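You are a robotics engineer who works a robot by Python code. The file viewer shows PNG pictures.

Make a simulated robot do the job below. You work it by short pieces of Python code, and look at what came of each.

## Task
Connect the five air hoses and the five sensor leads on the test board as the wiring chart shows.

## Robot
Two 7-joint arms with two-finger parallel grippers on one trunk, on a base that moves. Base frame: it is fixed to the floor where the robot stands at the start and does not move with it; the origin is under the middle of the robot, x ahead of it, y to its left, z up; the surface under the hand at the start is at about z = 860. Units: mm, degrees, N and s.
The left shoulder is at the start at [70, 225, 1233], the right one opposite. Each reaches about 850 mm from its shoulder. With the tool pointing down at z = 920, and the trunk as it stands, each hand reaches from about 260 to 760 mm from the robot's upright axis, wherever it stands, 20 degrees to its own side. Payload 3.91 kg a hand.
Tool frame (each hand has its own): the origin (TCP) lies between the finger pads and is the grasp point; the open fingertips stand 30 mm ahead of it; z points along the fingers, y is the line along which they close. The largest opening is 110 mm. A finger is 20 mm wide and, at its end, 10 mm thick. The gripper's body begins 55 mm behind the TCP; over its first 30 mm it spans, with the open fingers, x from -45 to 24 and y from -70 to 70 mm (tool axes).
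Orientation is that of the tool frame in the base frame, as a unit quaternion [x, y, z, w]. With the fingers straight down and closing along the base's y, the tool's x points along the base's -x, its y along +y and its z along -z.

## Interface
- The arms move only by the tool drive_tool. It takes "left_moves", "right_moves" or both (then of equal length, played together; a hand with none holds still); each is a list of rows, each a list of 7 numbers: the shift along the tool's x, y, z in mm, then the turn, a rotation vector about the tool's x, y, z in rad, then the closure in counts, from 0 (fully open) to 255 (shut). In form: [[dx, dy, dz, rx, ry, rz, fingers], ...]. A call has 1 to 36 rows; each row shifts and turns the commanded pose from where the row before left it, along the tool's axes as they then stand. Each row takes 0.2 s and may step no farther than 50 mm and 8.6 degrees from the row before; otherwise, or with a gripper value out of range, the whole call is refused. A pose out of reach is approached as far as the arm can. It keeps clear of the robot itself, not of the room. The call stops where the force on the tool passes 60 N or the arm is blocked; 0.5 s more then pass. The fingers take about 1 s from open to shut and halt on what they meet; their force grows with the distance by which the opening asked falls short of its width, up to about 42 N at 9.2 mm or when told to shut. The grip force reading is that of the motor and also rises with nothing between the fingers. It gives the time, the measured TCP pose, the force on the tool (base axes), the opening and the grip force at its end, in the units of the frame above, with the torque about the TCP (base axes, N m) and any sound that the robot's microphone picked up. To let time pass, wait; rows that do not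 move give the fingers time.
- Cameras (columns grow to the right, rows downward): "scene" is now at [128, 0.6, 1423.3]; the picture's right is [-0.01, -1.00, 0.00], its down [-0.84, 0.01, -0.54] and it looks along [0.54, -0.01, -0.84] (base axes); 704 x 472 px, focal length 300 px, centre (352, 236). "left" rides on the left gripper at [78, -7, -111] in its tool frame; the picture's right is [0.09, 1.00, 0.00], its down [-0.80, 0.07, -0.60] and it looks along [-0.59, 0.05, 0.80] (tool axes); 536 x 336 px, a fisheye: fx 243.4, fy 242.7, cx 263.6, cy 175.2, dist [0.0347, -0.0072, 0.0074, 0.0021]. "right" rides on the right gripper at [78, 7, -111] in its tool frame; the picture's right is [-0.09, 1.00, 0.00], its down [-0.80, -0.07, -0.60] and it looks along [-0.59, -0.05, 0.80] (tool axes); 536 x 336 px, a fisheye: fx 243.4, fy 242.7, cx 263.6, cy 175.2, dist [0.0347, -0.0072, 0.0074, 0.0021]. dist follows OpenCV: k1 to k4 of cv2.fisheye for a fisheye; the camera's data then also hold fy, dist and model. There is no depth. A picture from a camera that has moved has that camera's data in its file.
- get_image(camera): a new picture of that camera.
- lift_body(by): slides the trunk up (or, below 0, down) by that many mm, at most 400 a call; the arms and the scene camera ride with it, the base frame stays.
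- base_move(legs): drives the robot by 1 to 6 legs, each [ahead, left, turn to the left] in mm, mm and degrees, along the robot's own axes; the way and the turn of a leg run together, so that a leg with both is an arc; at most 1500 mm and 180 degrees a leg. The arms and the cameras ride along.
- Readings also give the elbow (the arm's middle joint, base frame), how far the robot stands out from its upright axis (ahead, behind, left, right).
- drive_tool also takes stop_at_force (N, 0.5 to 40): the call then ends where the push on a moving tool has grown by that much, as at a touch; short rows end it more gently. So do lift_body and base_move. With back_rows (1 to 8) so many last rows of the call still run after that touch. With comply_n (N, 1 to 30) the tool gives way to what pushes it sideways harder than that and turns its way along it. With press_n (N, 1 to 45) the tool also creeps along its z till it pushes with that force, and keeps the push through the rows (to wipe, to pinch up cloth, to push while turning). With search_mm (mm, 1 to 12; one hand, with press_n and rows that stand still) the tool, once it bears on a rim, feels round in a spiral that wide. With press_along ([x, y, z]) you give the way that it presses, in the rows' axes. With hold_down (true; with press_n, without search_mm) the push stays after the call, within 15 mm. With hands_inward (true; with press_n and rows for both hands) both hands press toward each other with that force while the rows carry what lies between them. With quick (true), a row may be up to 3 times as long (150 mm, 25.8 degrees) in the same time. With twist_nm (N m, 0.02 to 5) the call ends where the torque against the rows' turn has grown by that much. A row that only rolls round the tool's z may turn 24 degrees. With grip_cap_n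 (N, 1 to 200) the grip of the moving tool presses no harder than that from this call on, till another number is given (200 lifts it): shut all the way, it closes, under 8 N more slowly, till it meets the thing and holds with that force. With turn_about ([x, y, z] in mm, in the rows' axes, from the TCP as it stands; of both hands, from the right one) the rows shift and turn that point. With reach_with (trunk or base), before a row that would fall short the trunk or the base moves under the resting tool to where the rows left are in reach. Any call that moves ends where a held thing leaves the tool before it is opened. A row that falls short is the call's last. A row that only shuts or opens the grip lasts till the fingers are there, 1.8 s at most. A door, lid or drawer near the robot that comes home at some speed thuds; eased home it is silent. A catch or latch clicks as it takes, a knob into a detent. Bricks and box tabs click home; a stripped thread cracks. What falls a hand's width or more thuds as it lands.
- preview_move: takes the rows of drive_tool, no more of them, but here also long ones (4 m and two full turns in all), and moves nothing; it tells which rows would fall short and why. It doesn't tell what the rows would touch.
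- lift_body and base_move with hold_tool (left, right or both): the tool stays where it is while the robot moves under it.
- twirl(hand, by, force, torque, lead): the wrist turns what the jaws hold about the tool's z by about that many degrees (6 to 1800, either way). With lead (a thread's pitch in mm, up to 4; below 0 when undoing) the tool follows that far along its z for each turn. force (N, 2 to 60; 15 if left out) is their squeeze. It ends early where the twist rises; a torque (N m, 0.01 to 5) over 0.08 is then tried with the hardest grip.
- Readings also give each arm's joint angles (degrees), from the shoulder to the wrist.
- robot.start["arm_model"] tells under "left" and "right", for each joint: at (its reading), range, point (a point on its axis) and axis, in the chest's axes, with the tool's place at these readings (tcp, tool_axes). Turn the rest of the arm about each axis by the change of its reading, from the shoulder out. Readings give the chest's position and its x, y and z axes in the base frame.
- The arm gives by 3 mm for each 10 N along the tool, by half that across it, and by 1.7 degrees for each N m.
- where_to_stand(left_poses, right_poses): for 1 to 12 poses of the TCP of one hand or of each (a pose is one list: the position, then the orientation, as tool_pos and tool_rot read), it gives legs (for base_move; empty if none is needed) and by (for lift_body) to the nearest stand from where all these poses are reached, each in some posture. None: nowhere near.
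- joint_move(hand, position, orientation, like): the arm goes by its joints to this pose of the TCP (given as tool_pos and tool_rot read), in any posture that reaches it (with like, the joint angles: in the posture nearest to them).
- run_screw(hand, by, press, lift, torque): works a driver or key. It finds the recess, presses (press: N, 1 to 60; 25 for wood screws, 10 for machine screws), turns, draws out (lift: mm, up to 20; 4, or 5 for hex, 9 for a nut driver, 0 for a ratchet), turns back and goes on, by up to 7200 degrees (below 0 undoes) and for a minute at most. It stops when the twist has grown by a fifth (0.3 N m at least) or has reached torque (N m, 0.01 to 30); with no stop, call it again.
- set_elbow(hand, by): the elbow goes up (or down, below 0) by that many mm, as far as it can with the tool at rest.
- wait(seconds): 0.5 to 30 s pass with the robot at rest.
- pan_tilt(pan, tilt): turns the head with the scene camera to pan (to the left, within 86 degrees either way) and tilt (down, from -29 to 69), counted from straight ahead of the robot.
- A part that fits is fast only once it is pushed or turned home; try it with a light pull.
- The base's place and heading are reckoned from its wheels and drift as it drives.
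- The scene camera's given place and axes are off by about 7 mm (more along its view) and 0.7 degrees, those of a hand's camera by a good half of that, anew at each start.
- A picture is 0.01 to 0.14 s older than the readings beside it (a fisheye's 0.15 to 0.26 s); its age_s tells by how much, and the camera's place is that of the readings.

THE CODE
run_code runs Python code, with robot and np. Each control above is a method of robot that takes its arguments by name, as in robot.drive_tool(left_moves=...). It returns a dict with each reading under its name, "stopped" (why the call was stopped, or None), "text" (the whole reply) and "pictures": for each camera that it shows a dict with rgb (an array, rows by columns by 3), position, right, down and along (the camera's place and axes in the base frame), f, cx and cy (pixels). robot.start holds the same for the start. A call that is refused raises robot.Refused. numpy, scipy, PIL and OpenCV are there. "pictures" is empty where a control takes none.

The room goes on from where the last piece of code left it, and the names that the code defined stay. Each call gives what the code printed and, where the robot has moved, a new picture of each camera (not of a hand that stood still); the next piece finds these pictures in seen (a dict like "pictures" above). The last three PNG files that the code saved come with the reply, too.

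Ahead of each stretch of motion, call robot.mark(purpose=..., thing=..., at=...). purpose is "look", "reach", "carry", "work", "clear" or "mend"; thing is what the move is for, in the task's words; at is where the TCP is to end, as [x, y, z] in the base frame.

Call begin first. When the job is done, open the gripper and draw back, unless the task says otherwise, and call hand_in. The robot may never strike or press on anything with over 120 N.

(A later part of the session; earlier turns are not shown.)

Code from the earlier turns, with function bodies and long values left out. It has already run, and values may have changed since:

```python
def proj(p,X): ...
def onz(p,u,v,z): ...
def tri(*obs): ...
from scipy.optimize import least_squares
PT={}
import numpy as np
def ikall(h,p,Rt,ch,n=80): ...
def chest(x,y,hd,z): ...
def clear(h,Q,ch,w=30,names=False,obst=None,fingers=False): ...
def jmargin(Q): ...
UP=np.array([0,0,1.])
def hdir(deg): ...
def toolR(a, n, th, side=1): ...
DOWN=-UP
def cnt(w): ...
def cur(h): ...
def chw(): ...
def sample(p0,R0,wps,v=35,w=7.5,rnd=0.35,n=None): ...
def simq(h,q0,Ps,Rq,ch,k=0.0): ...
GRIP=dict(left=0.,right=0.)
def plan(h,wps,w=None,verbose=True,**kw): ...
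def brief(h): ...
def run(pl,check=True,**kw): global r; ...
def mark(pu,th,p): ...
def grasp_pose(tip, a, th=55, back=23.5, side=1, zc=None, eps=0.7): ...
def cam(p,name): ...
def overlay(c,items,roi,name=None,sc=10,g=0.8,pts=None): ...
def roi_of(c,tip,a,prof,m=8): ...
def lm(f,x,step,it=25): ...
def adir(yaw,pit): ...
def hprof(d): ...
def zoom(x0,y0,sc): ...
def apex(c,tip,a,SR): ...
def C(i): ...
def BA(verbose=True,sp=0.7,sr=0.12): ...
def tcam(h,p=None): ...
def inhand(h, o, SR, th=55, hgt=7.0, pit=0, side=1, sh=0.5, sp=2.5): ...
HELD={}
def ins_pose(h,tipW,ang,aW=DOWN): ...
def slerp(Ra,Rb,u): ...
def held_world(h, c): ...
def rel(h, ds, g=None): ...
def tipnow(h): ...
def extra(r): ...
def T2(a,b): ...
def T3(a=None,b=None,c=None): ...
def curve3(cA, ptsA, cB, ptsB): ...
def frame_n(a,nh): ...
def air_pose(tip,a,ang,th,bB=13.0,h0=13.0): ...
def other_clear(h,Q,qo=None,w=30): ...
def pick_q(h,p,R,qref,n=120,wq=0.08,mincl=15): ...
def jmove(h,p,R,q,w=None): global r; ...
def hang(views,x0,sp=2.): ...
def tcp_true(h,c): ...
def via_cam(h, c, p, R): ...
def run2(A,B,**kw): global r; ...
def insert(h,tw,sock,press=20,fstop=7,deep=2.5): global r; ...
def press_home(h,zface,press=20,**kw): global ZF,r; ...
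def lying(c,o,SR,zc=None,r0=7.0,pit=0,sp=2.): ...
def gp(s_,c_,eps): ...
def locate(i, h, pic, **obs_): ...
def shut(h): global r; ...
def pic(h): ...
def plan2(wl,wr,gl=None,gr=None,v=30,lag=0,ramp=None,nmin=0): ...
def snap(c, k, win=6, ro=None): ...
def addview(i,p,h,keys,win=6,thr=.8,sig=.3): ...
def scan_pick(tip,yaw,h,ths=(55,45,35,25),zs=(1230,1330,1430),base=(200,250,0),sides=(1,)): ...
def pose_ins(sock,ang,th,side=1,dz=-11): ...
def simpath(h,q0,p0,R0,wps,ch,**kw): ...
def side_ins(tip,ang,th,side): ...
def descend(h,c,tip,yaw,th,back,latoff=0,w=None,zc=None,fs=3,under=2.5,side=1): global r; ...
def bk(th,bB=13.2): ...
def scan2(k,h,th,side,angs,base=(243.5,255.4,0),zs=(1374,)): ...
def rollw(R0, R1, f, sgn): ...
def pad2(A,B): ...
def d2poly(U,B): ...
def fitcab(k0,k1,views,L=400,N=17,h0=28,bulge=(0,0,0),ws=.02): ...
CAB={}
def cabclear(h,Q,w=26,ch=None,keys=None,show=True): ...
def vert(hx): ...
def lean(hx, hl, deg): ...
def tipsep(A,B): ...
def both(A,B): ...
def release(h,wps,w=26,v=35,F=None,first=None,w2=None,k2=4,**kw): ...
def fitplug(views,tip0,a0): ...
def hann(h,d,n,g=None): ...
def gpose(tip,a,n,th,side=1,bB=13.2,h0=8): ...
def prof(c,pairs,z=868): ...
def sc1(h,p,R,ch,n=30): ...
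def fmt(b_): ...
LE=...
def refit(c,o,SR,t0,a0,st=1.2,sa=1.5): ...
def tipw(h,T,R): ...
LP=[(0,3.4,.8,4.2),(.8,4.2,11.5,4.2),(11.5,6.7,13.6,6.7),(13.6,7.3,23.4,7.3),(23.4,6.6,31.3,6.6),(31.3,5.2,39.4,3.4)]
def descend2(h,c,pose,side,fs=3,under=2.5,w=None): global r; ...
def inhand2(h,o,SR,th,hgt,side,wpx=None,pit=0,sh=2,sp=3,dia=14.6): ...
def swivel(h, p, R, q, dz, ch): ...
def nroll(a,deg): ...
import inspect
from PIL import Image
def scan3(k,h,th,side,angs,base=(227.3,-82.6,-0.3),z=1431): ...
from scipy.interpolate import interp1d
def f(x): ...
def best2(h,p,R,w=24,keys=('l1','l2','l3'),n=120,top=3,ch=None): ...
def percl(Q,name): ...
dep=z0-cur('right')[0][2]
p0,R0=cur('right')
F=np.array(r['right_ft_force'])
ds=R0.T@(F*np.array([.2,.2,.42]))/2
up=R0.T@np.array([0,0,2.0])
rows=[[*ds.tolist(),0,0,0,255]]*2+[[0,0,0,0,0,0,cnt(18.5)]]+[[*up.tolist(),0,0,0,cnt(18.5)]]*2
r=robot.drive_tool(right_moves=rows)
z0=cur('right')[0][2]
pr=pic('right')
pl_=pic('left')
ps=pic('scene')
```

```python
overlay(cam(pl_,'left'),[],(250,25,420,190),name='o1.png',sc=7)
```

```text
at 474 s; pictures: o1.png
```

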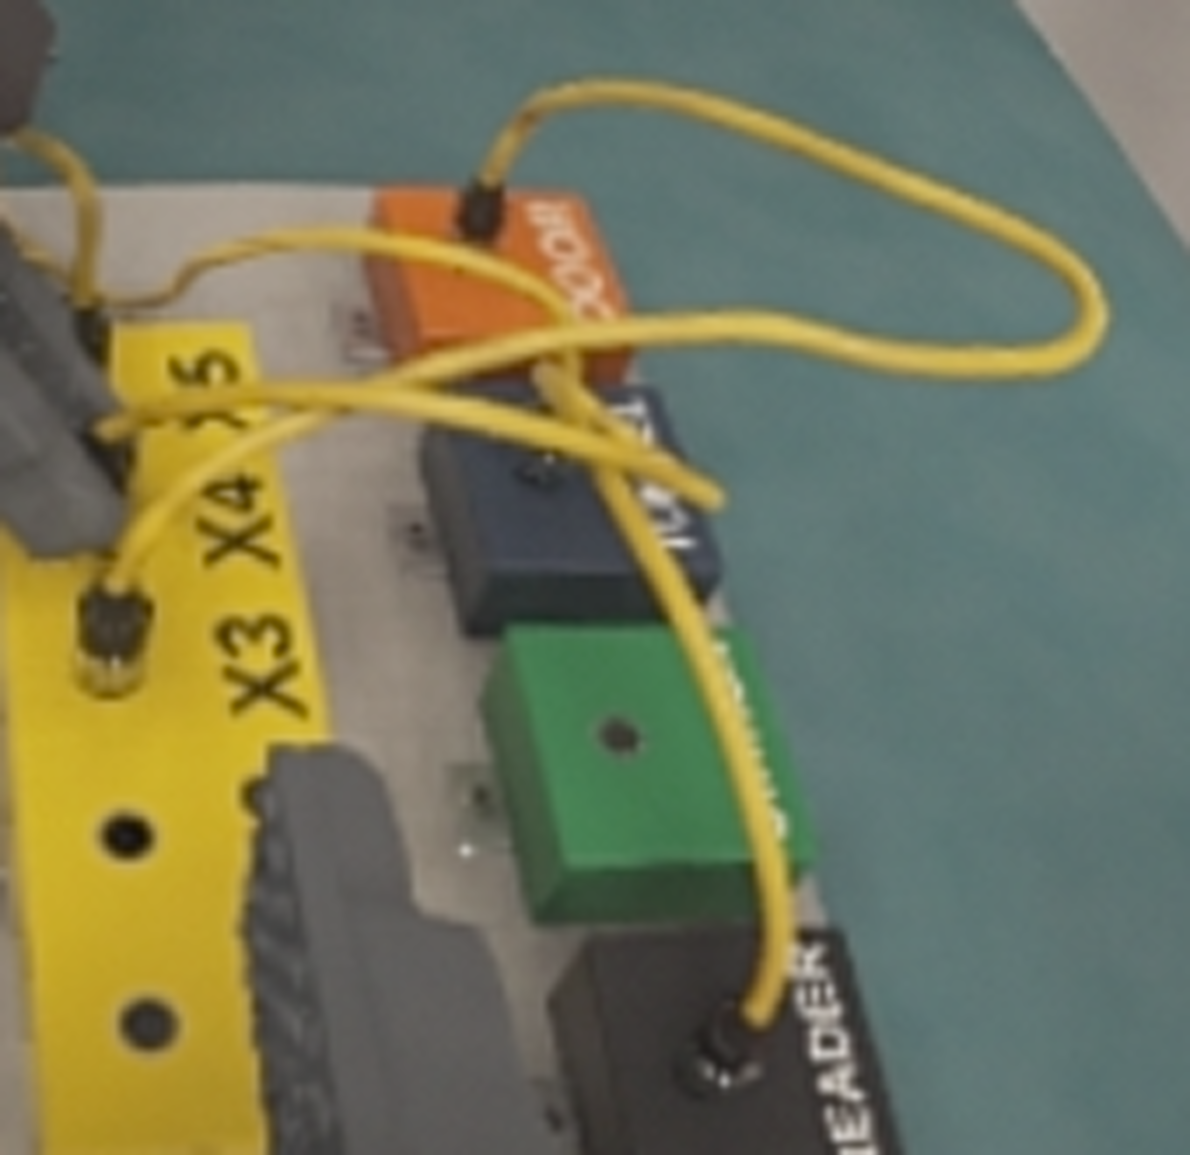

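```python
def dtwfit(cA,BA_,cB,BB_,n=70):
    def rs(B):
        s=np.r_[0,np.cumsum(np.linalg.norm(np.diff(B,axis=0),axis=1))];return interp1d(s/s[-1],B,axis=0)(np.linspace(0,1,n))
    A,B=rs(BA_),rs(BB_)
    def rays(c,U):
        D=np.array([onz(c,u,v,c['position'][2]-100)-c['position'] for u,v in U]);return D/np.linalg.norm(D,axis=1)[:,None]
    a,b=rays(cA,A),rays(cB,B);w=cB['position']-cA['position']
    N=np.cross(a[:,None],b[None]);nn=np.linalg.norm(N,axis=-1);d=np.abs(N@w)/nn
    s=(np.cross(w,b)[None]*N).sum(-1)/nn**2;P=cA['position']+s[...,None]*a[:,None]
    Cc=d+0.3;Dm=np.full((n+1,n+1),1e9);Dm[0,0]=0
    for i in range(n):
        for j in range(n): Dm[i+1,j+1]=Cc[i,j]+min(Dm[i,j],Dm[i,j+1],Dm[i+1,j])
    i=j=n;path=[]
    while i>0 and j>0:
        path.append((i-1,j-1));k=np.argmin([Dm[i-1,j-1],Dm[i-1,j],Dm[i,j-1]]);i-=k<2;j-=k!=1
    path=path[::-1];X=np.array([P[p] for p in path]);print('miss max %.1f'%max(d[p] for p in path))
    from scipy.ndimage import uniform_filter1d
    X=uniform_filter1d(X,7,axis=0,mode='nearest');s=np.r_[0,np.cumsum(np.linalg.norm(np.diff(X,axis=0),axis=1))]
    X=interp1d(s/s[-1],X,axis=0)(np.linspace(0,1,21));print('L %.0f'%s[-1],X.round().astype(int).tolist());return X
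zs_=zoom(330,255,8);zl_=zoom(250,25,7)
S2=zs_((520,222),(545,228),(575,280),(598,350),(610,440),(605,540),(578,620),(572,700),(592,780),(640,820),(700,830),(760,800),(820,725),(880,675),(950,642),(1030,628),(1085,630),(1100,650))
L2=zl_((118,580),(150,520),(220,465),(330,412),(450,365),(580,335),(720,325),(810,335),(900,355),(1020,362),(1080,345),(1098,310),(1075,268),(980,215),(860,160),(730,112),(620,90),(545,102),(505,150),(492,178))
S3=zs_((243,612),(275,560),(340,505),(420,472),(520,465),(620,485),(700,510),(737,555),(722,615),(670,655),(625,645),(590,600),(562,520),(543,430),(548,340),(575,275),(610,240),(650,225))
L3=zl_((758,1015),(780,950),(768,860),(735,740),(680,610),(615,480),(565,410),(542,372),(570,400),(630,445),(690,478),(718,497),(690,487),(600,450),(480,418),(350,395),(240,393),(160,408),(108,428))
cs,cl_=cam(ps,'scene'),cam(pl_,'left')
CAB['l2']=np.vstack([PT['X3'],dtwfit(cs,S2,cl_,L2),PT['DOOR']]);CAB['l3']=np.vstack([PT['READER'],dtwfit(cs,S3,cl_,L3),PT['X4']])
def scan4(k,h,th,side,angs,keys=('l1','l2','l3')):
    for a_ in angs:
        print(k,h,th,side,'h',a_,end='');best2(h,*pose_ins(PT[k],a_,th,side),w=20,keys=keys,n=50,top=1)
for th,side in((36,1),(55,1),(36,-1),(20,1),(20,-1)): scan4('STATION','right',th,side,(165,180,195))
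scan4('STATION','left',55,1,(125,145,165));scan4('STATION','left',36,1,(145,165))
```

```text
miss max 3.6
L 386 [[646, -183, 961], [635, -187, 976], [619, -189, 987], [602, -191, 995], [584, -192, 1002], [565, -191, 1008], [547, -188, 1012], [529, -182, 1015], [511, -176, 1018], [492, -174, 1022], [475, -182, 1020], [469, -200, 1021], [477, -217, 1018], [490, -231, 1015], [501, -246, 1011], [510, -262, 1004], [516, -279, 996], [520, -294, 985], [524, -308, 972], [526, -320, 957], [528, -330, 941]]
miss max 2.7
L 379 [[542, -97, 937], [546, -102, 955], [552, -111, 971], [558, -125, 982], [562, -142, 989], [564, -161, 990], [564, -179, 986], [562, -197, 979], [559, -214, 971], [551, -226, 960], [537, -225, 949], [528, -210, 951], [530, -195, 962], [541, -186, 974], [556, -180, 985], [572, -177, 994], [590, -179, 999], [608, -185, 998], [622, -194, 991], [633, -204, 979], [642, -215, 966]]
STATION right 36 1 h 165   [-38   3 -45 101  57  -6   3] cl 30 chart jm 26 cab [56, 5, 25] elbow [ 127 -313 1185]
STATION right 36 1 h 180   [-40  15 -42 107  44  -9   3] cl 43 table jm 26 cab [56, 0, 22] elbow [ 122 -372 1196]
STATION right 36 1 h 195   [-43  22 -34 111  25  -9   3] cl 43 table jm 23 cab [43, -2, 15] elbow [ 119 -412 1213]
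STATION right 55 1 h 165   [  44   32 -111  113  -31  -87  150] cl 50 chart jm 21 cab [57, -5, 19] elbow [ 478 -454 1237]
STATION right 55 1 h 180   [ -6  34 -76 113  62 -53  20] cl 71 sens jm 22 cab [49, -12, 13] elbow [ 276 -463 1174]
STATION right 55 1 h 195   [-21  38 -55 118  34 -45  17] cl 67 sens jm 26 cab [36, -20, 8] elbow [ 219 -480 1196]
STATION right 36 -1 h 165   [  53   16 -134  105  -14 -103  -23] cl 36 chart jm 12 cab [56, 23, 25] elbow [ 522 -380 1242]
STATION right 36 -1 h 180   [  -9   31  -81  103   72  -27 -159] cl 53 sens jm 11 cab [56, 18, 22] elbow [ 257 -448 1167]
STATION right 36 -1 h 195   [  12   42 -105  106   67  -31 -148] cl 39 sens jm 16 cab [42, 10, 15] elbow [ 342 -499 1201]
STATION right 20 1 h 165   [-42  -7 -34  90  46  23   4] cl -2 table jm 16 cab [56, 30, 28] elbow [ 111 -264 1202]
STATION right 20 1 h 180   [-41  10 -39  95  41  16   7] cl -2 table jm 25 cab [56, 28, 24] elbow [ 116 -349 1196]
STATION right 20 1 h 195   [-38  25 -42  99  34  13  10] cl -2 table jm 28 cab [47, 25, 22] elbow [ 141 -423 1202]
STATION right 20 -1 h 165   [ -24    9  -62   83   76    3 -159] cl 23 chart jm 7 cab [56, 30, 28] elbow [ 186 -338 1154]
STATION right 20 -1 h 180   [ -21   23  -68   91   69    1 -157] cl 41 table jm 14 cab [56, 22, 24] elbow [ 204 -411 1164]
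STATION right 20 -1 h 195   [  -6   37  -88   94   68   -5 -149] cl 24 sens jm 16 cab [49, 14, 22] elbow [ 274 -476 1182]
STATION left 55 1 h 125   [  67   14 -132  106   -5  -45   94] cl 18 chart jm 15 cab [63, 0, 10] elbow [ 567  198 1305]
STATION left 55 1 h 145   [  68    4 -132  104  -21  -60  130] cl 0 chart jm 14 cab [59, -10, 17] elbow [ 574  143 1305]
STATION left 55 1 h 165   [-16   2 -66  95  57 -42  -9] cl 19 chart jm 24 cab [57, -5, 19] elbow [ 226  129 1140]
STATION left 36 1 h 145   [-44  -9 -28 101   0 -13 -31] cl -35 chart jm 14 cab [58, 13, 28] elbow [ 110   84 1206]
STATION left 36 1 h 165   [-28   1 -57  92  45  -9  -7] cl 31 chart jm 23 cab [56, 5, 25] elbow [ 168  125 1162]
at 474 s; pictures: none, as the robot has not moved
```

```python
scan4('X2','right',55,1,(330,340,350))
scan4('X2','left',55,1,(10,20,30))
scan4('STOP','left',55,1,(30,45,60,80,100),keys=('h4','h5','l3'))
scan4('X1','left',55,1,(45,60,80,100),keys=('h5','l2','l3'))
scan4('X1','right',35,1,(300,315),keys=('l1','l2','l3'))
for k in('Ca','Cb'):
    for th in(20,28,35):
        for side in(1,-1):
            print(k,th,side,end='');best2('right',*grasp_pose(np.array([*LE[k][0],867.2]),hdir(LE[k][1]),th=th,back=bk(th)+.6,side=side,eps=0),top=1,n=50)
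```

```text
X2 right 55 1 h 330   [  76   11 -119   57  -63   40  -13] cl 67 ybox jm 20 cab [48, 13, 34] elbow [ 585 -354 1352]
X2 right 55 1 h 340   [  76    4 -124   48  -69   44  -25] cl 70 ybox jm 15 cab [60, 14, 41] elbow [ 588 -315 1350]
X2 right 55 1 h 350   [  77   -4 -134   42  -69   52  -33] cl 75 self jm 13 cab [72, 16, 45] elbow [ 587 -275 1353]
X2 left 55 1 h 10   [  47  -21   12   16  -59 -101  -95] cl 19 self jm 2 cab [89, 16, 50] elbow [ 519   36 1252]
X2 left 55 1 h 20   [ 49 -18  12  12 -72 -93 -76] cl 28 self jm 5 cab [98, 17, 51] elbow [ 529   51 1257]
X2 left 55 1 h 30   [  73   -7 -120   41  -63   44   -7] cl 65 self jm 16 cab [106, 19, 52] elbow [ 581   84 1336]
STOP left 55 1 h 30   [  65   28 -107   81  -63   17   -8] cl 55 ybox jm 20 cab [79, 78, 59] elbow [ 546  263 1310]
STOP left 55 1 h 45   [  71   34 -119   90  -45   19   10] cl 71 man jm 28 cab [56, 66, 62] elbow [ 544  290 1341]
STOP left 55 1 h 60   [  65   43 -111   96  -41   11   19] cl 52 man jm 35 cab [26, 39, 65] elbow [ 509  327 1325]
STOP left 55 1 h 80   [ 49  52 -96 104 -37  -2  27] cl 32 chart jm 40 cab [7, 8, 71] elbow [ 450  363 1299]
STOP left 55 1 h 100   [  65   52 -125  111  -11  -11   48] cl 20 chart jm 22 cab [34, 22, 70] elbow [ 475  365 1339]
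X1 left 55 1 h 45   [  75   11 -116   63  -51   34   12] cl 74 ybox jm 31 cab [153, 59, 87] elbow [ 586  179 1346]
X1 left 55 1 h 60   [ 54  21 -78  67 -69   5   7] cl 69 chart jm 15 cab [79, 63, 84] elbow [ 535  225 1265]
X1 left 55 1 h 80   [ 45  30 -73  82 -58  -5  25] cl 29 chart jm 26 cab [56, 68, 75] elbow [ 498  269 1246]
X1 left 55 1 h 100   [ 44  36 -79  94 -42 -14  45] cl 27 chart jm 42 cab [58, 66, 59] elbow [ 482  300 1254]
X1 right 35 1 h 300   [  66   24 -109   60  -44   49   12] cl 42 ybox jm 37 cab [33, 12, 0] elbow [ 553 -415 1309]
X1 right 35 1 h 315   [  66    1 -121   28  -68   68  -18] cl 42 ybox jm 15 cab [50, 27, 21] elbow [ 569 -300 1300]
Ca 20 1   [ 43  -6   9  23 -19 -79  65] cl 38 wall jm 16 cab [97, 108, 98] elbow [ 518 -283 1228]
Ca 20 -1   [  44  -11   14   24   17  -80 -150] cl 27 wall jm 11 cab [88, 91, 83] elbow [ 517 -257 1232]
Ca 28 1none
Ca 28 -1none
Ca 35 1none
Ca 35 -1none
Cb 20 1   [ 32  -5  12  40 -31 -86  72] cl 35 self jm 17 cab [64, 85, 81] elbow [ 476 -287 1190]
Cb 20 -1   [ 38  -1   8  31 -49 -79 -90] cl 43 ybox jm 21 cab [51, 82, 63] elbow [ 498 -309 1206]
Cb 28 1   [ 41  -3  19  24 -30 -85  67] cl 53 self jm 19 cab [73, 102, 92] elbow [ 510 -301 1218]
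Cb 28 -1   [  44   -1   16   18  -36  -82 -106] cl 46 wall jm 16 cab [59, 95, 76] elbow [ 521 -311 1229]
Cb 35 1none
Cb 35 -1none
at 474 s; pictures: none, as the robot has not moved
```

```python
for z in(1431,1370):
  ch=chest(227.3,-82.6,-.3,z)
  for k in('Cb','Ca'):
    for th in(10,20,28):
        for side in(1,-1):
            p,R=grasp_pose(np.array([*LE[k][0],867.2]),hdir(LE[k][1]),th=th,back=bk(th)+.6,side=side,eps=0)
            Q=ikall('right',p,R,ch,120)
            if not len(Q): continue
            Q=Q[Q[:,2]<-60]
            if not len(Q): continue
            cl,nm=clear('right',Q,ch,26,True);jm=jmargin(Q);j=(np.minimum(cl,25)+jm).argmax();print(z,k,th,side,Q[j].round().astype(int),int(cl[j]),nm[j],int(jm[j]))
print('left')
for k in('Ca',):
    for th in(0,10):
        for side in(1,-1):
            print(k,th,side,end='');best2('left',*grasp_pose(np.array([*LE[k][0],867.2]),hdir(LE[k][1]),th=th,back=bk(th)+.6,side=side,eps=0),top=1,n=50)
```

```text
1431 Cb 10 1 [ 60  11 -88  34 -67  -4 157] 41 ybox 15
1431 Cb 10 -1 [  69   11 -118   43  -54   18   -3] 32 ybox 28
1431 Cb 20 1 [  63   -1 -123   13  -60   40  163] 52 ybox 8
1431 Cb 20 -1 [  66    3 -125   24  -55   39   -9] 43 ybox 21
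1431 Cb 28 1 [  66    1 -145   20  -33   62 -170] 54 wall 2
1431 Cb 28 -1 [  63   -1 -145   14  -37   64    6] 46 wall 2
1431 Ca 10 1 [  71   -2 -139   30  -43   36 -170] 52 wall 2
1431 Ca 10 -1 [  67   -3 -130   22  -51   33   -1] 42 wall 16
1370 Cb 10 1 [  87   13 -138   63  -40   27 -162] 41 ybox 8
1370 Cb 10 -1 [  80   17 -122   59  -54   19    6] 32 ybox 24
1370 Cb 20 1 [ 69  14 -99  38 -72  17 162] 52 ybox 10
1370 Cb 20 -1 [  77   14 -120   47  -58   32   -3] 43 ybox 26
1370 Cb 28 1 [  70    2 -121   17  -70   48  158] 52 wall 13
1370 Cb 28 -1 [  73    8 -125   31  -61   48  -11] 46 wall 22
1370 Ca 10 1 [ 67   7 -90  32 -73   0 161] 52 wall 11
1370 Ca 10 -1 [  76    7 -117   42  -60   21   -2] 42 wall 23
1370 Ca 20 1 [  70   -4 -126   14  -65   45  166] 38 wall 6
1370 Ca 20 -1 [  73    0 -127   25  -59   44   -7] 27 wall 19
1370 Ca 28 1 [  73   -1 -145   23  -38   65 -170] 25 wall 2
1370 Ca 28 -1 [  72   -2 -144   20  -42   66    7] 17 wall 2
left
Ca 0 1none
Ca 0 -1none
Ca 10 1none
Ca 10 -1none
at 474 s; pictures: none, as the robot has not moved
```

```python
H_save=HELD['right']
def nominal(th,side,ahead,hgt=7.2):
    Rn=toolR(np.array([1.,0,0]),UP,th,side);A_=np.array([-10*side,0,30.]);return (A_+Rn.T@np.array([ahead,0,hgt]),Rn.T@np.array([1.,0,0]))
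thC=22
tC=np.array([*LE['Cb'][0],867.2]);yC=LE['Cb'][1]
pg,Rg=grasp_pose(tC,hdir(yC),th=thC,back=bk(thC)+.6,side=-1,eps=0)
HELD['right']=nominal(thC,-1,bk(thC)+.6)
ch=chw();q0=np.array([66,3,-125,24,-55,39,-9.])
def sim(h,q0,p0,R0,W,keys=('l1','l2','l3'),w=13,step=3,**kw):
    Ps,Rq=sample(p0,R0,W,**kw);Q,OK=simq(h,q0,Ps,Rq,ch);cl,nm=clear(h,Q,ch,w,True)
    print('sim',len(Ps),'ok',OK.all(),'clear %.0f %s@%d'%(cl.min(),nm[cl.argmin()],cl.argmin()),'jm %.0f'%jmargin(Q).min(),end='');cabclear(h,Q,w,ch,keys)
    if step: print(np.round(Q[::-1][::step][::-1]).astype(int))
    return Q
for hA in(185,210):
    pA,RA=ins_pose('right',(745,-160,1270),hA)
    W=[tipw('right',tC+[5,-5,60],Rg),tipw('right',(755,-200,1060),slerp(Rg,RA,.4)),tipw('right',(755,-180,1190),slerp(Rg,RA,.85)),(pA,RA)]
    Q=sim('right',q0,pg,Rg,W,v=25,step=4)
    pE,RE=ins_pose('right',PT['STATION']+[0,0,12],178)
    _,RM=ins_pose('right',(0,0,0),205)
    W=[tipw('right',(640,-110,1180),RM),tipw('right',(520,-100,1060),RM),tipw('right',(470,-120,960),slerp(RM,RE,.5)),tipw('right',(490,-165,925),RE),(pE,RE)]
    Q=sim('right',Q[-1],pA,RA,W,v=30,step=4)
HELD['right']=H_save
```

```text
sim 20 ok True clear 50 wall@2 jm 1  cables {'l1': (53, 0, 32), 'l2': (87, 0, 32), 'l3': (70, 0, 32)}
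[[  77   19 -112   53  -62   22   -7]
 [  90   32 -110   89  -60   -5   -1]
 [ 100   35 -112  112  -63  -29    2]
 [ 109   33 -113  126  -69  -50    5]
 [ 115   27 -110  132  -83  -56   15]]
sim 20 ok False clear -12 self@9 jm 0  cables {'l1': (59, 19, 10), 'l2': (23, 19, 59), 'l3': (9, 19, 13)}
[[ 112   21 -120  141  -73  -71   14]
 [  89   20 -126  141  -65  -96   -1]
 [  71    8 -139  131  -51 -114   -6]
 [  58    2 -146  113  -30 -114  -10]
 [  57    7 -146  104  -28 -113   -5]]
sim 20 ok True clear 50 wall@2 jm 7  cables {'l1': (53, 0, 32), 'l2': (88, 0, 32), 'l3': (70, 0, 32)}
[[  78   20 -112   55  -61   22   -9]
 [  90   37 -110   92  -55   -4  -11]
 [  98   48 -112  115  -46  -24  -25]
 [ 103   60 -115  130  -25  -37  -57]
 [ 107   66 -115  137  -15  -37  -75]]
sim 20 ok False clear -28 self@6 jm 0  cables {'l1': (59, 19, 10), 'l2': (23, 19, 59), 'l3': (9, 19, 13)}
[[ 109   48 -143  144   28  -58  -96]
 [  45   41 -121  139   84  -43 -172]
 [  20   39 -118  127   84  -22 -172]
 [ -11   30  -94  104   83   -7 -166]
 [ -11   27  -82   95   80  -11 -158]]
at 474 s; pictures: none, as the robot has not moved
```

```python
HELD['right']=nominal(thC,-1,bk(thC)+.6)
RA=lean(172,172,25);pA,RA=tipw('right',(700,-155,1265),RA)
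W=[tipw('right',tC+[2,-2,60],Rg),tipw('right',(730,-190,1040),slerp(Rg,RA,.5)),tipw('right',(708,-165,1190),slerp(Rg,RA,.9)),(pA,RA)]
Q=sim('right',q0,pg,Rg,W,v=25,step=4);qA=Q[-1]
for hE in(185,192):
    pE,RE=ins_pose('right',PT['STATION']+[0,0,12],hE);_,RM=ins_pose('right',(0,0,0),212)
    W=[tipw('right',(610,-135,1140),lean(185,185,8)),tipw('right',(520,-115,1050),lean(205,250,3)),tipw('right',(450,-112,975),lean(228,255,14)),
       tipw('right',(430,-122,935),lean(222,228,36)),tipw('right',(455,-140,925),lean(208,208,60)),tipw('right',(495,-165,922),RE),(pE,RE)]
    Q=sim('right',qA,pA,RA,W,v=30,step=2)
HELD['right']=H_save
for hL in(70,85,100):
    print(hL,end='');best2('left',*air_pose(np.array([770,-165,930.]),DOWN,hL,55,bB=13.5,h0=12),keys=('h5','l2','l3'),top=2,n=50)
```

```text
sim 19 ok True clear 52 wall@1 jm 1  cables {'l1': (53, 0, 32), 'l2': (87, 0, 32), 'l3': (69, 0, 32)}
[[  74   14 -115   43  -62   30   -9]
 [  88   26 -111   79  -65    7   -4]
 [ 100   28 -109   98  -71   -3    1]
 [ 111   27 -104  110  -80   -4    4]
 [ 121   25 -101  113  -83    2    5]]
sim 27 ok True clear 25 chart@13 jm 1  cables {'l1': (59, 26, 10), 'l2': (8, 16, 62), 'l3': (8, 26, 13)}
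[[ 120   25 -101  114  -83    2    4]
 [ 115   25 -103  116  -80    3    3]
 [ 110   24 -105  118  -76    2    0]
 [ 105   22 -108  119  -72    0   -4]
 [ 100   19 -111  121  -68   -4   -9]
 [  95   17 -115  123  -63  -12  -16]
 [  89   17 -123  127  -53  -25  -31]
 [  83   21 -133  130  -34  -44  -48]
 [  61   37 -145  129   32  -55 -117]
 [  43   35 -146  121   72  -43 -147]
 [  26   36 -136  111   83  -28 -154]
 [   5   37 -112  104   83  -17 -157]
 [  -6   32  -95   98   83  -12 -157]
 [  -3   33  -93   97   80  -15 -154]]
sim 26 ok True clear 26 chart@13 jm 0  cables {'l1': (57, 25, 12), 'l2': (8, 16, 62), 'l3': (6, 25, 13)}
[[ 118   25 -102  115  -81    3    4]
 [ 113   24 -104  117  -78    2    1]
 [ 107   23 -106  118  -74    1   -2]
 [ 102   21 -109  121  -70   -2   -7]
 [  97   17 -113  122  -66   -7  -12]
 [  92   17 -119  126  -58  -19  -23]
 [  86   18 -127  129  -45  -34  -40]
 [  82   20 -146  131   -7  -55  -65]
 [  50   36 -146  125   58  -49 -139]
 [  37   33 -145  115   83  -37 -151]
 [  15   38 -124  107   83  -21 -155]
 [   4   36 -107  100   83  -15 -153]
 [   7   37 -105   99   80  -17 -150]]
70   [  68   -7 -102   24  -58   33   15] cl 61 self jm 16 cab [183, 97, 110] elbow [ 573   83 1317]
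   [  79   -2 -135   45  -18   44   57] cl 70 wall jm 12 cab [190, 97, 110] elbow [ 591  112 1359]
85   [ 45  -1 -33  38 -69 -31  -4] cl 43 chart jm 15 cab [104, 97, 106] elbow [ 523  119 1230]
   [ 64   8 -91  49 -50  13  33] cl 84 ybox jm 31 cab [134, 97, 106] elbow [ 570  160 1300]
100   [ 63  15 -93  63 -41   2  51] cl 79 ybox jm 37 cab [116, 89, 95] elbow [ 563  195 1296]
   [ 45  11 -58  58 -56 -17  27] cl 37 chart jm 28 cab [81, 89, 95] elbow [ 520  176 1230]
at 474 s; pictures: none, as the robot has not moved
```

```python
pL,RL=air_pose(np.array([770,-165,930.]),DOWN,92,55,bB=13.5,h0=12);pLw=pL+125*hdir(92)+[0,0,15]
p0,R0=cur('right');l0,LR0=cur('left')
for sg in(-1,1):
    A=plan('left',[((l0+pLw)/2+[10,10,25],rollw(LR0,RL,.5,sg)),(pLw,RL)],w=30,v=30)
    cabclear('left',A['Q'],30,keys=['h3','h4','h5','l2','l3'])
B=release('right',[(p0+[60,-12,55],slerp(R0,Rg,.4)),(pg+[-8,0,75],Rg),(pg+[0,0,38],Rg)],w=20,w2=26,k2=4,v=22,first=-45*R0[:,2])
cabclear('right',B['Q'],20,keys=['l1','l2','l3']);print(B['Q'][::2].round())
```

```text
plan 28 rows ok True clear 77 chart@27 jm 27 qend [ 56  30 -75  68 -57   5  29]
  cables {'h3': (144, 27, 67), 'h4': (134, 0, 34), 'h5': (79, 27, 78), 'l2': (148, 0, 10), 'l3': (136, 0, 10)}
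plan 25 rows ok False clear 57 wall@13 jm 0 qend [  61    5 -146    2   84   86 -172]
  cables {'h3': (131, 18, 79), 'h4': (111, 17, 78), 'h5': (53, 18, 78), 'l2': (148, 0, 11), 'l3': (136, 0, 10)}
plan 11 rows ok True clear 53 wall@10 jm 17 qend [  73   10 -123   39  -56   37   -6]
  cables {'l1': (24, 1, 10), 'l2': (16, 0, 0), 'l3': (10, 0, 0)}
[[  82.   15. -129.   61.  -64.   42.  -28.]
 [  86.   15. -129.   60.  -66.   45.  -28.]
 [  86.   17. -125.   58.  -66.   42.  -20.]
 [  81.   18. -121.   54.  -62.   36.   -9.]
 [  76.   15. -120.   47.  -58.   33.   -4.]
 [  73.   10. -123.   39.  -56.   37.   -6.]]
at 474 s; pictures: none, as the robot has not moved
```

```python
A=plan('left',[((l0+pLw)/2+[10,10,25],rollw(LR0,RL,.5,-1)),(pLw,RL)],w=30,v=30)
B=release('right',[(p0+[60,-12,55],slerp(R0,Rg,.4)),(pg+[-8,0,75],Rg),(pg+[0,0,38],Rg)],w=19.5,w2=26,k2=4,v=18,first=-45*R0[:,2])
both(A,B);pad2(A,B)
mark('reach','STATION lead, first plug',pg+[0,0,38])
print(run2(A,B))
pr=pic('right');pl_=pic('left');c=cam(pr,'right')
its=[(np.array([*LE[k][0],867.2]),hdir(LE[k][1]),LP) for k in('Ca','Cb')]
overlay(c,its,(180,60,320,180),name='o1.png',sc=8)
Image.fromarray(pl_['rgb']).resize((1072,672),Image.LANCZOS).save('l.png')
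```

```text
plan 28 rows ok True clear 77 chart@27 jm 27 qend [ 56  30 -75  68 -57   5  29]
plan 12 rows ok True clear 53 wall@11 jm 17 qend [  73   10 -123   39  -56   37   -6]
between arms 89.0 0
left t 480.5 stop None pos [765.8 -27.3 988.1] F [-0.1, 0.0, 0.4] w 30.5 gf 0.1 q [ 55  31 -74  70 -57   4  29] elb [522.9, 275.8, 1284.4] chest z 1431.3 {}
  err [ 0.6 -0.6 -0.7]
right t 480.5 stop None pos [ 763.6 -222.4  933.1] F [0.3, 0.4, 1.2] w 25.4 gf 0.0 q [  74   14 -119   45  -56   32   -5] elb [579.8, -366.7, 1342.5] chest z 1431.3 {}
  err [ 0.4 -0.6  3.5]
True
at 480 s; pictures: scene, right, left, o1.png, l.png
```

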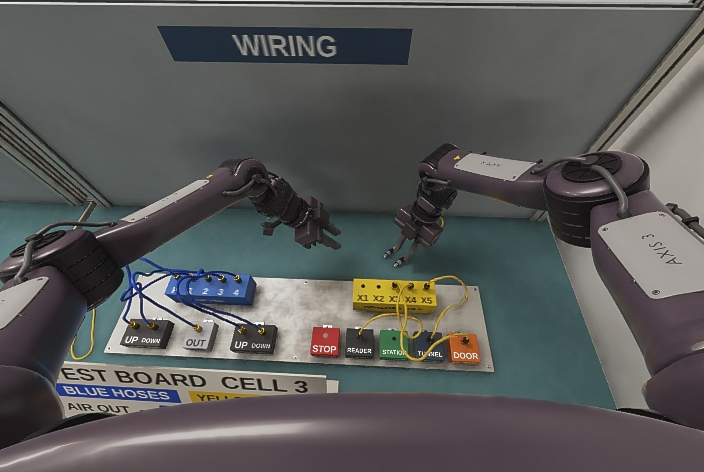

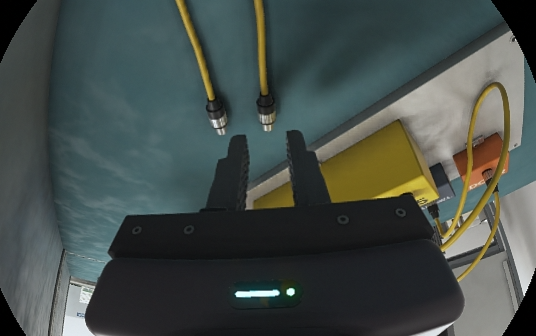

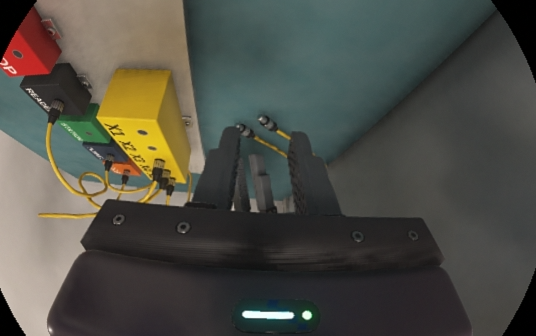

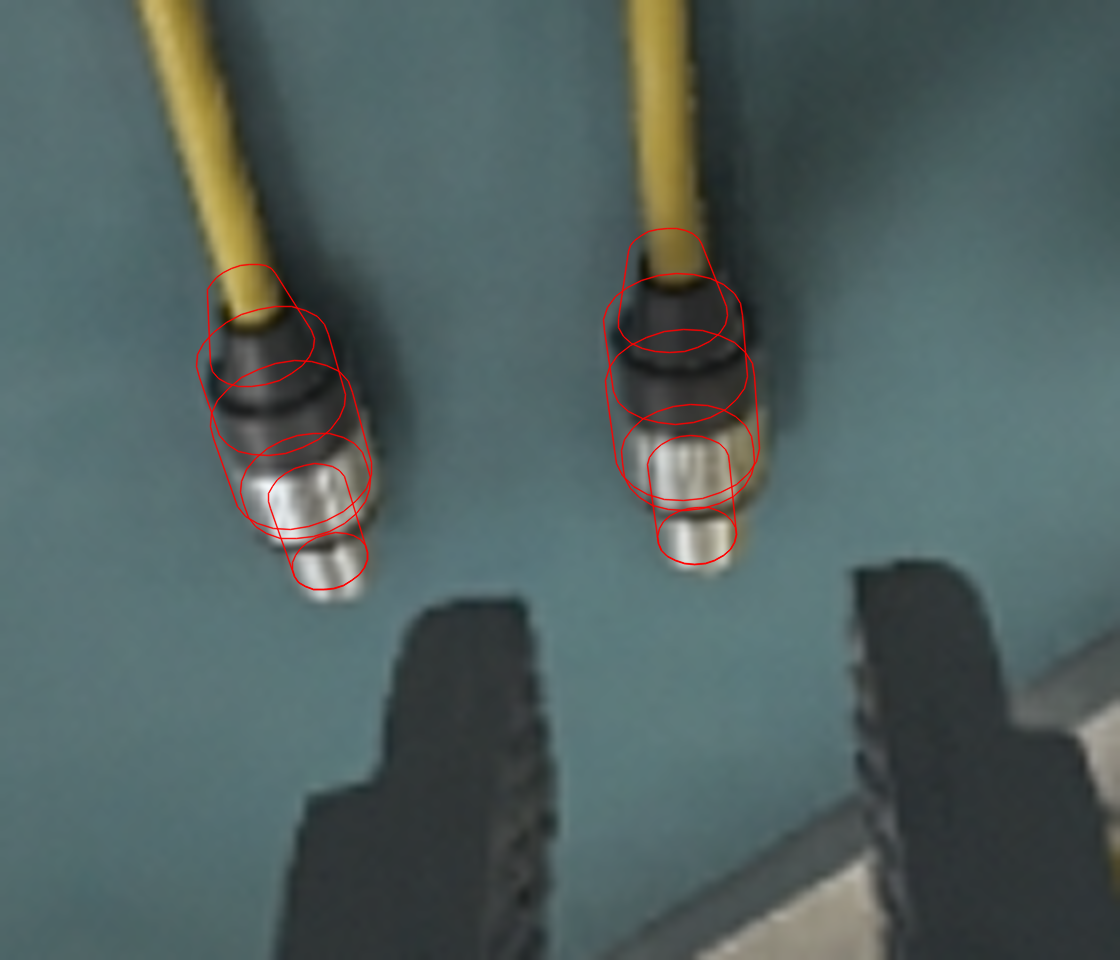

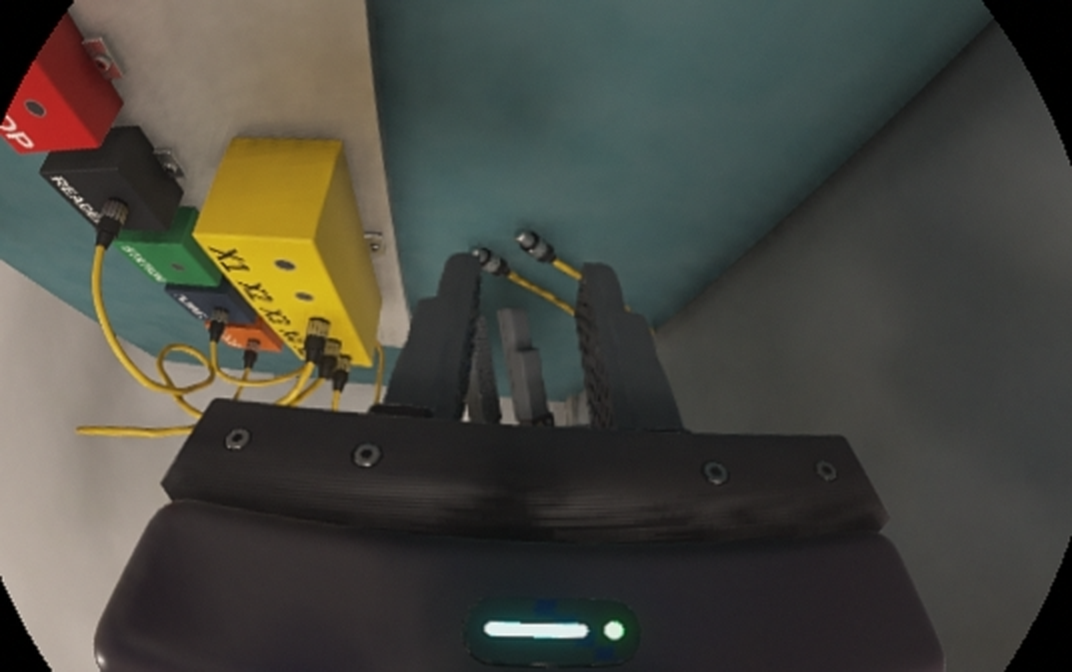

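```python
a_=hdir(yC);lt=hdir(yC+90)
want=np.array([proj(c,tC)+[5/8,11/8],proj(c,tC-31.3*a_)+[8/8,17/8]])
q=least_squares(lambda x:(proj(c,np.array([tC,tC-31.3*a_])+x[0]*a_+x[1]*lt)-want).ravel(),[0,0]);print(q.x,q.fun)
tC2=tC+q.x[0]*a_+q.x[1]*lt
overlay(c,[(tC2,a_,LP)],(245,80,290,140),name='o2.png',sc=12)
mark('reach','STATION lead, first plug',pg)
d=descend('right',c,tC2,yC,thC,bk(thC)+.8,side=-1)
if abs(d)<3: shut('right')
HELD['right']=nominal(thC,-1,bk(thC)+.8)
pr=pic('right');pl_=pic('left');c=cam(pr,'right');t,a=held_world('right',c)
overlay(c,[(t,a,LP)],(232,115,302,185),name='o1.png',sc=12,g=.6)
overlay(cam(pl_,'left'),[(t,a,LP)],(220,110,280,155),name='o3.png',sc=14,g=.6)
```

```text
[2.  0.5] [ 0.1  0.2 -0.1 -0.2]
corner z 859.5 [0.3, 1.8, -0.1] stopped in row 12  xy err [0.1 0.2] [  68.    6. -126.   30.  -53.   39.   -6.]
shut 12.2 42.2 [-0.1, -0.8, -0.6]
at 485 s; pictures: scene, right, o2.png, o1.png, o3.png
```

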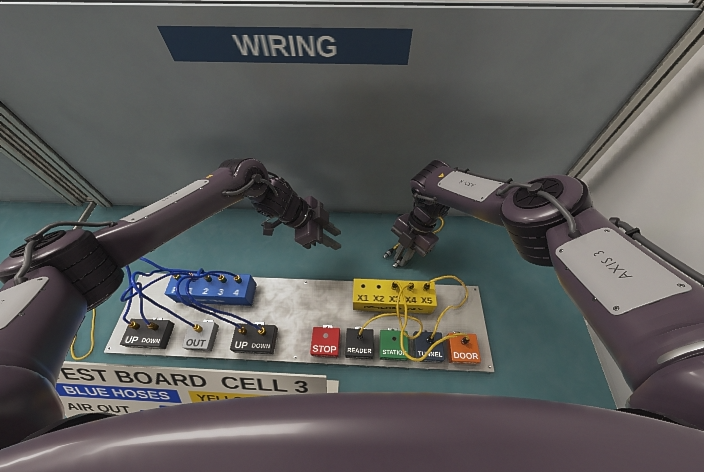

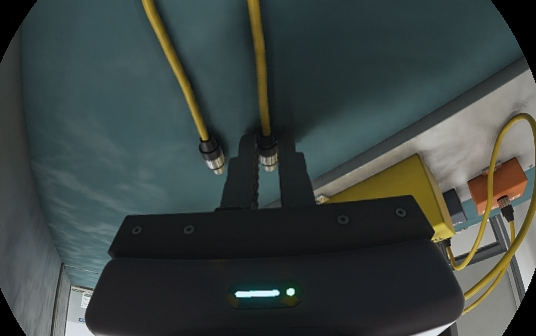

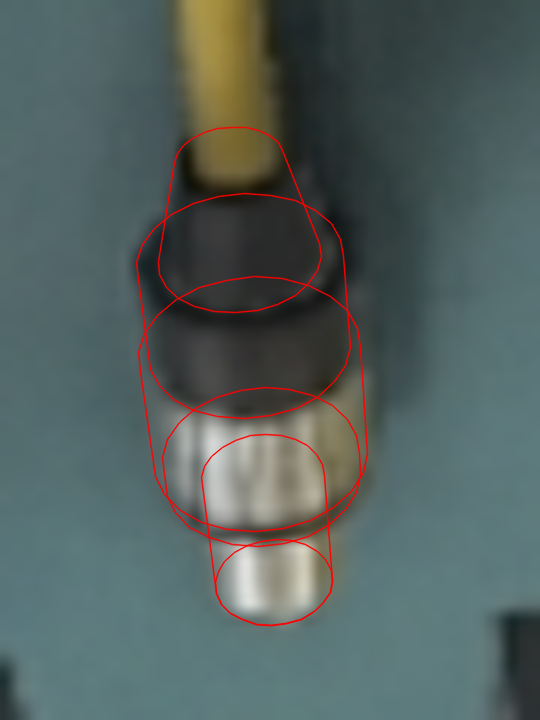

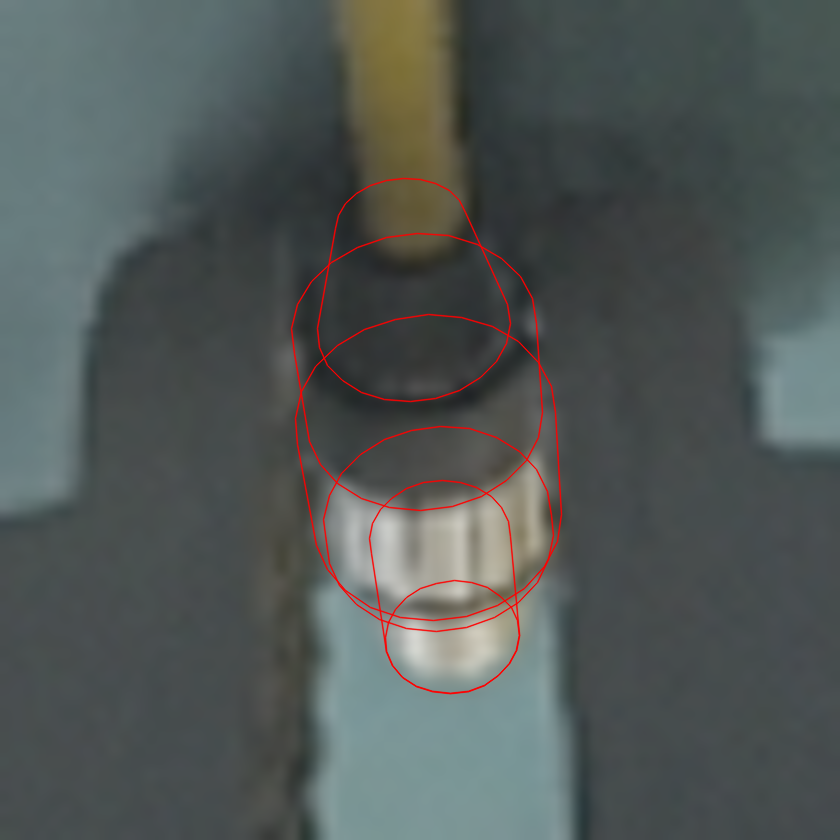

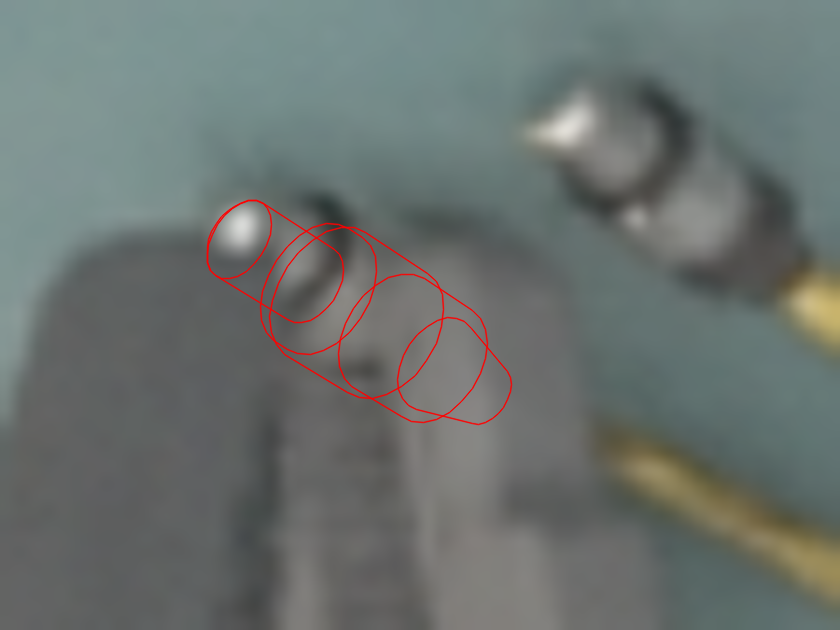

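```python
HELD['right']=nominal(thC,-1,bk(thC)+.2)
p0,R0=cur('right');T0=tipnow('right')
W=[tipw('right',T0+[2,-2,55],R0),tipw('right',(732,-195,1030),slerp(R0,RA,.5)),tipw('right',(715,-180,1160),slerp(R0,RA,.92))]
pl=plan('right',W,v=24);print(other_clear('right',pl['Q']).min())
mark('carry','STATION lead',W[-1][0])
print(run(pl));print(tipnow('right'))
pr=pic('right');pl_=pic('left');ps=pic('scene')
Image.fromarray(pl_['rgb']).resize((1072,672),Image.LANCZOS).save('l.png')
Image.fromarray(pr['rgb']).resize((1072,672),Image.LANCZOS).save('r.png')
```

```text
plan 15 rows ok True clear 52 ybox@0 jm 11 qend [ 112   27 -111  111  -73   -7    4]
111.68805046529789
right t 489.1 stop None pos [ 723.  -185.  1200.8] F [-0.3, -0.7, -0.9] w 12.2 gf 42.1 q [ 113   28 -112  112  -72   -7    4] elb [555.6, -433.9, 1532.5] chest z 1433.3 {}
  err [ 0.4 -2.6 -0.2] rot [0.3 0.3 0.1]
True
[ 715.2 -182.4 1159.9]
at 489 s; pictures: scene, right, l.png, r.png
```

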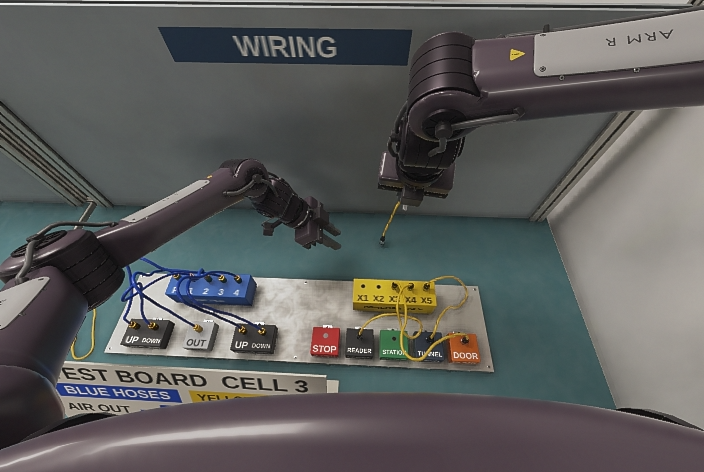

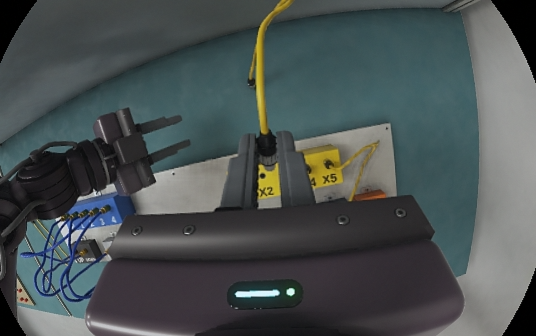

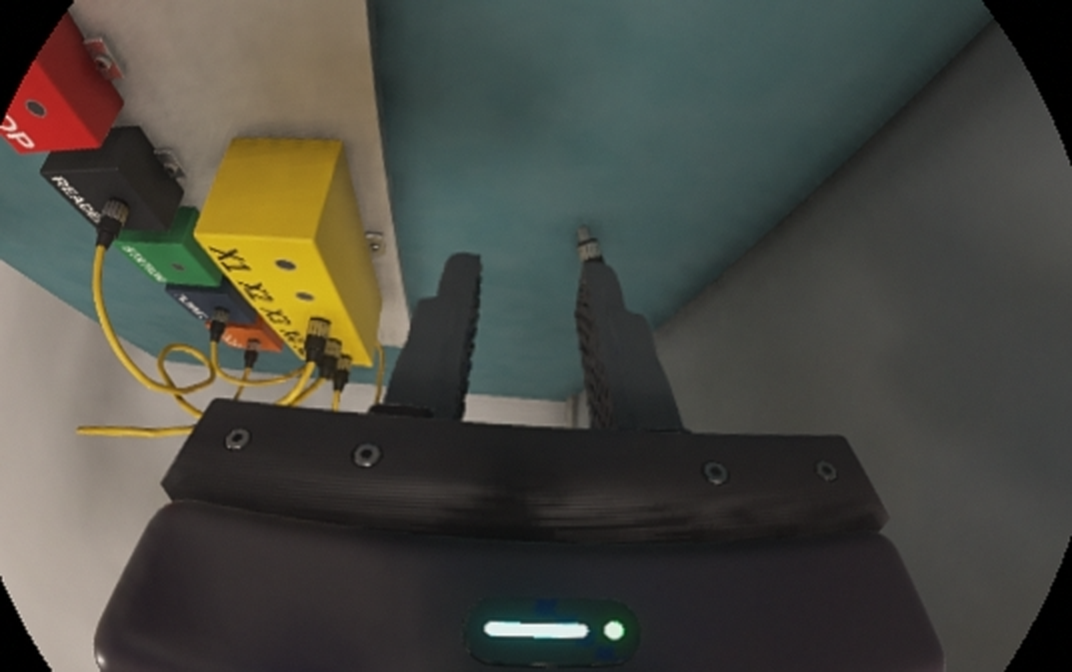

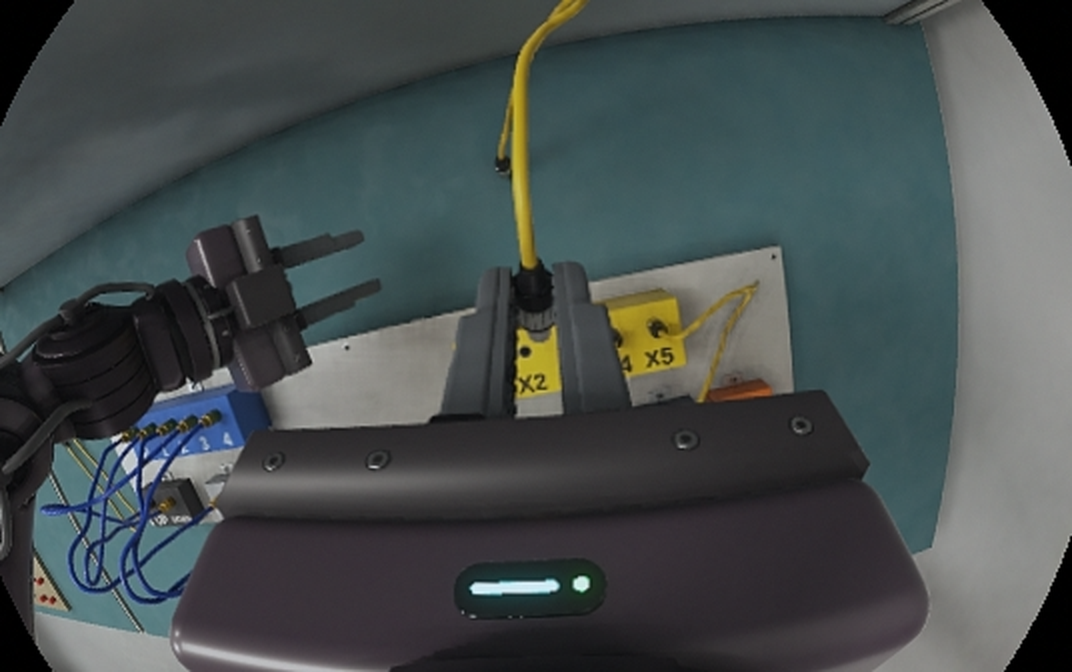

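```python
cs,cL,cR=cam(ps,'scene'),cam(pl_,'left'),cam(pr,'right')
overlay(cL,[],(270,100,320,150),name='o1.png',sc=14,g=.6)
overlay(cs,[],(360,195,420,255),name='o2.png',sc=14,g=.6)
overlay(cR,[],(230,55,280,105),name='o3.png',sc=14,g=.6)
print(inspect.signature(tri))
```

```text
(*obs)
at 489 s; pictures: o1.png, o2.png, o3.png
```

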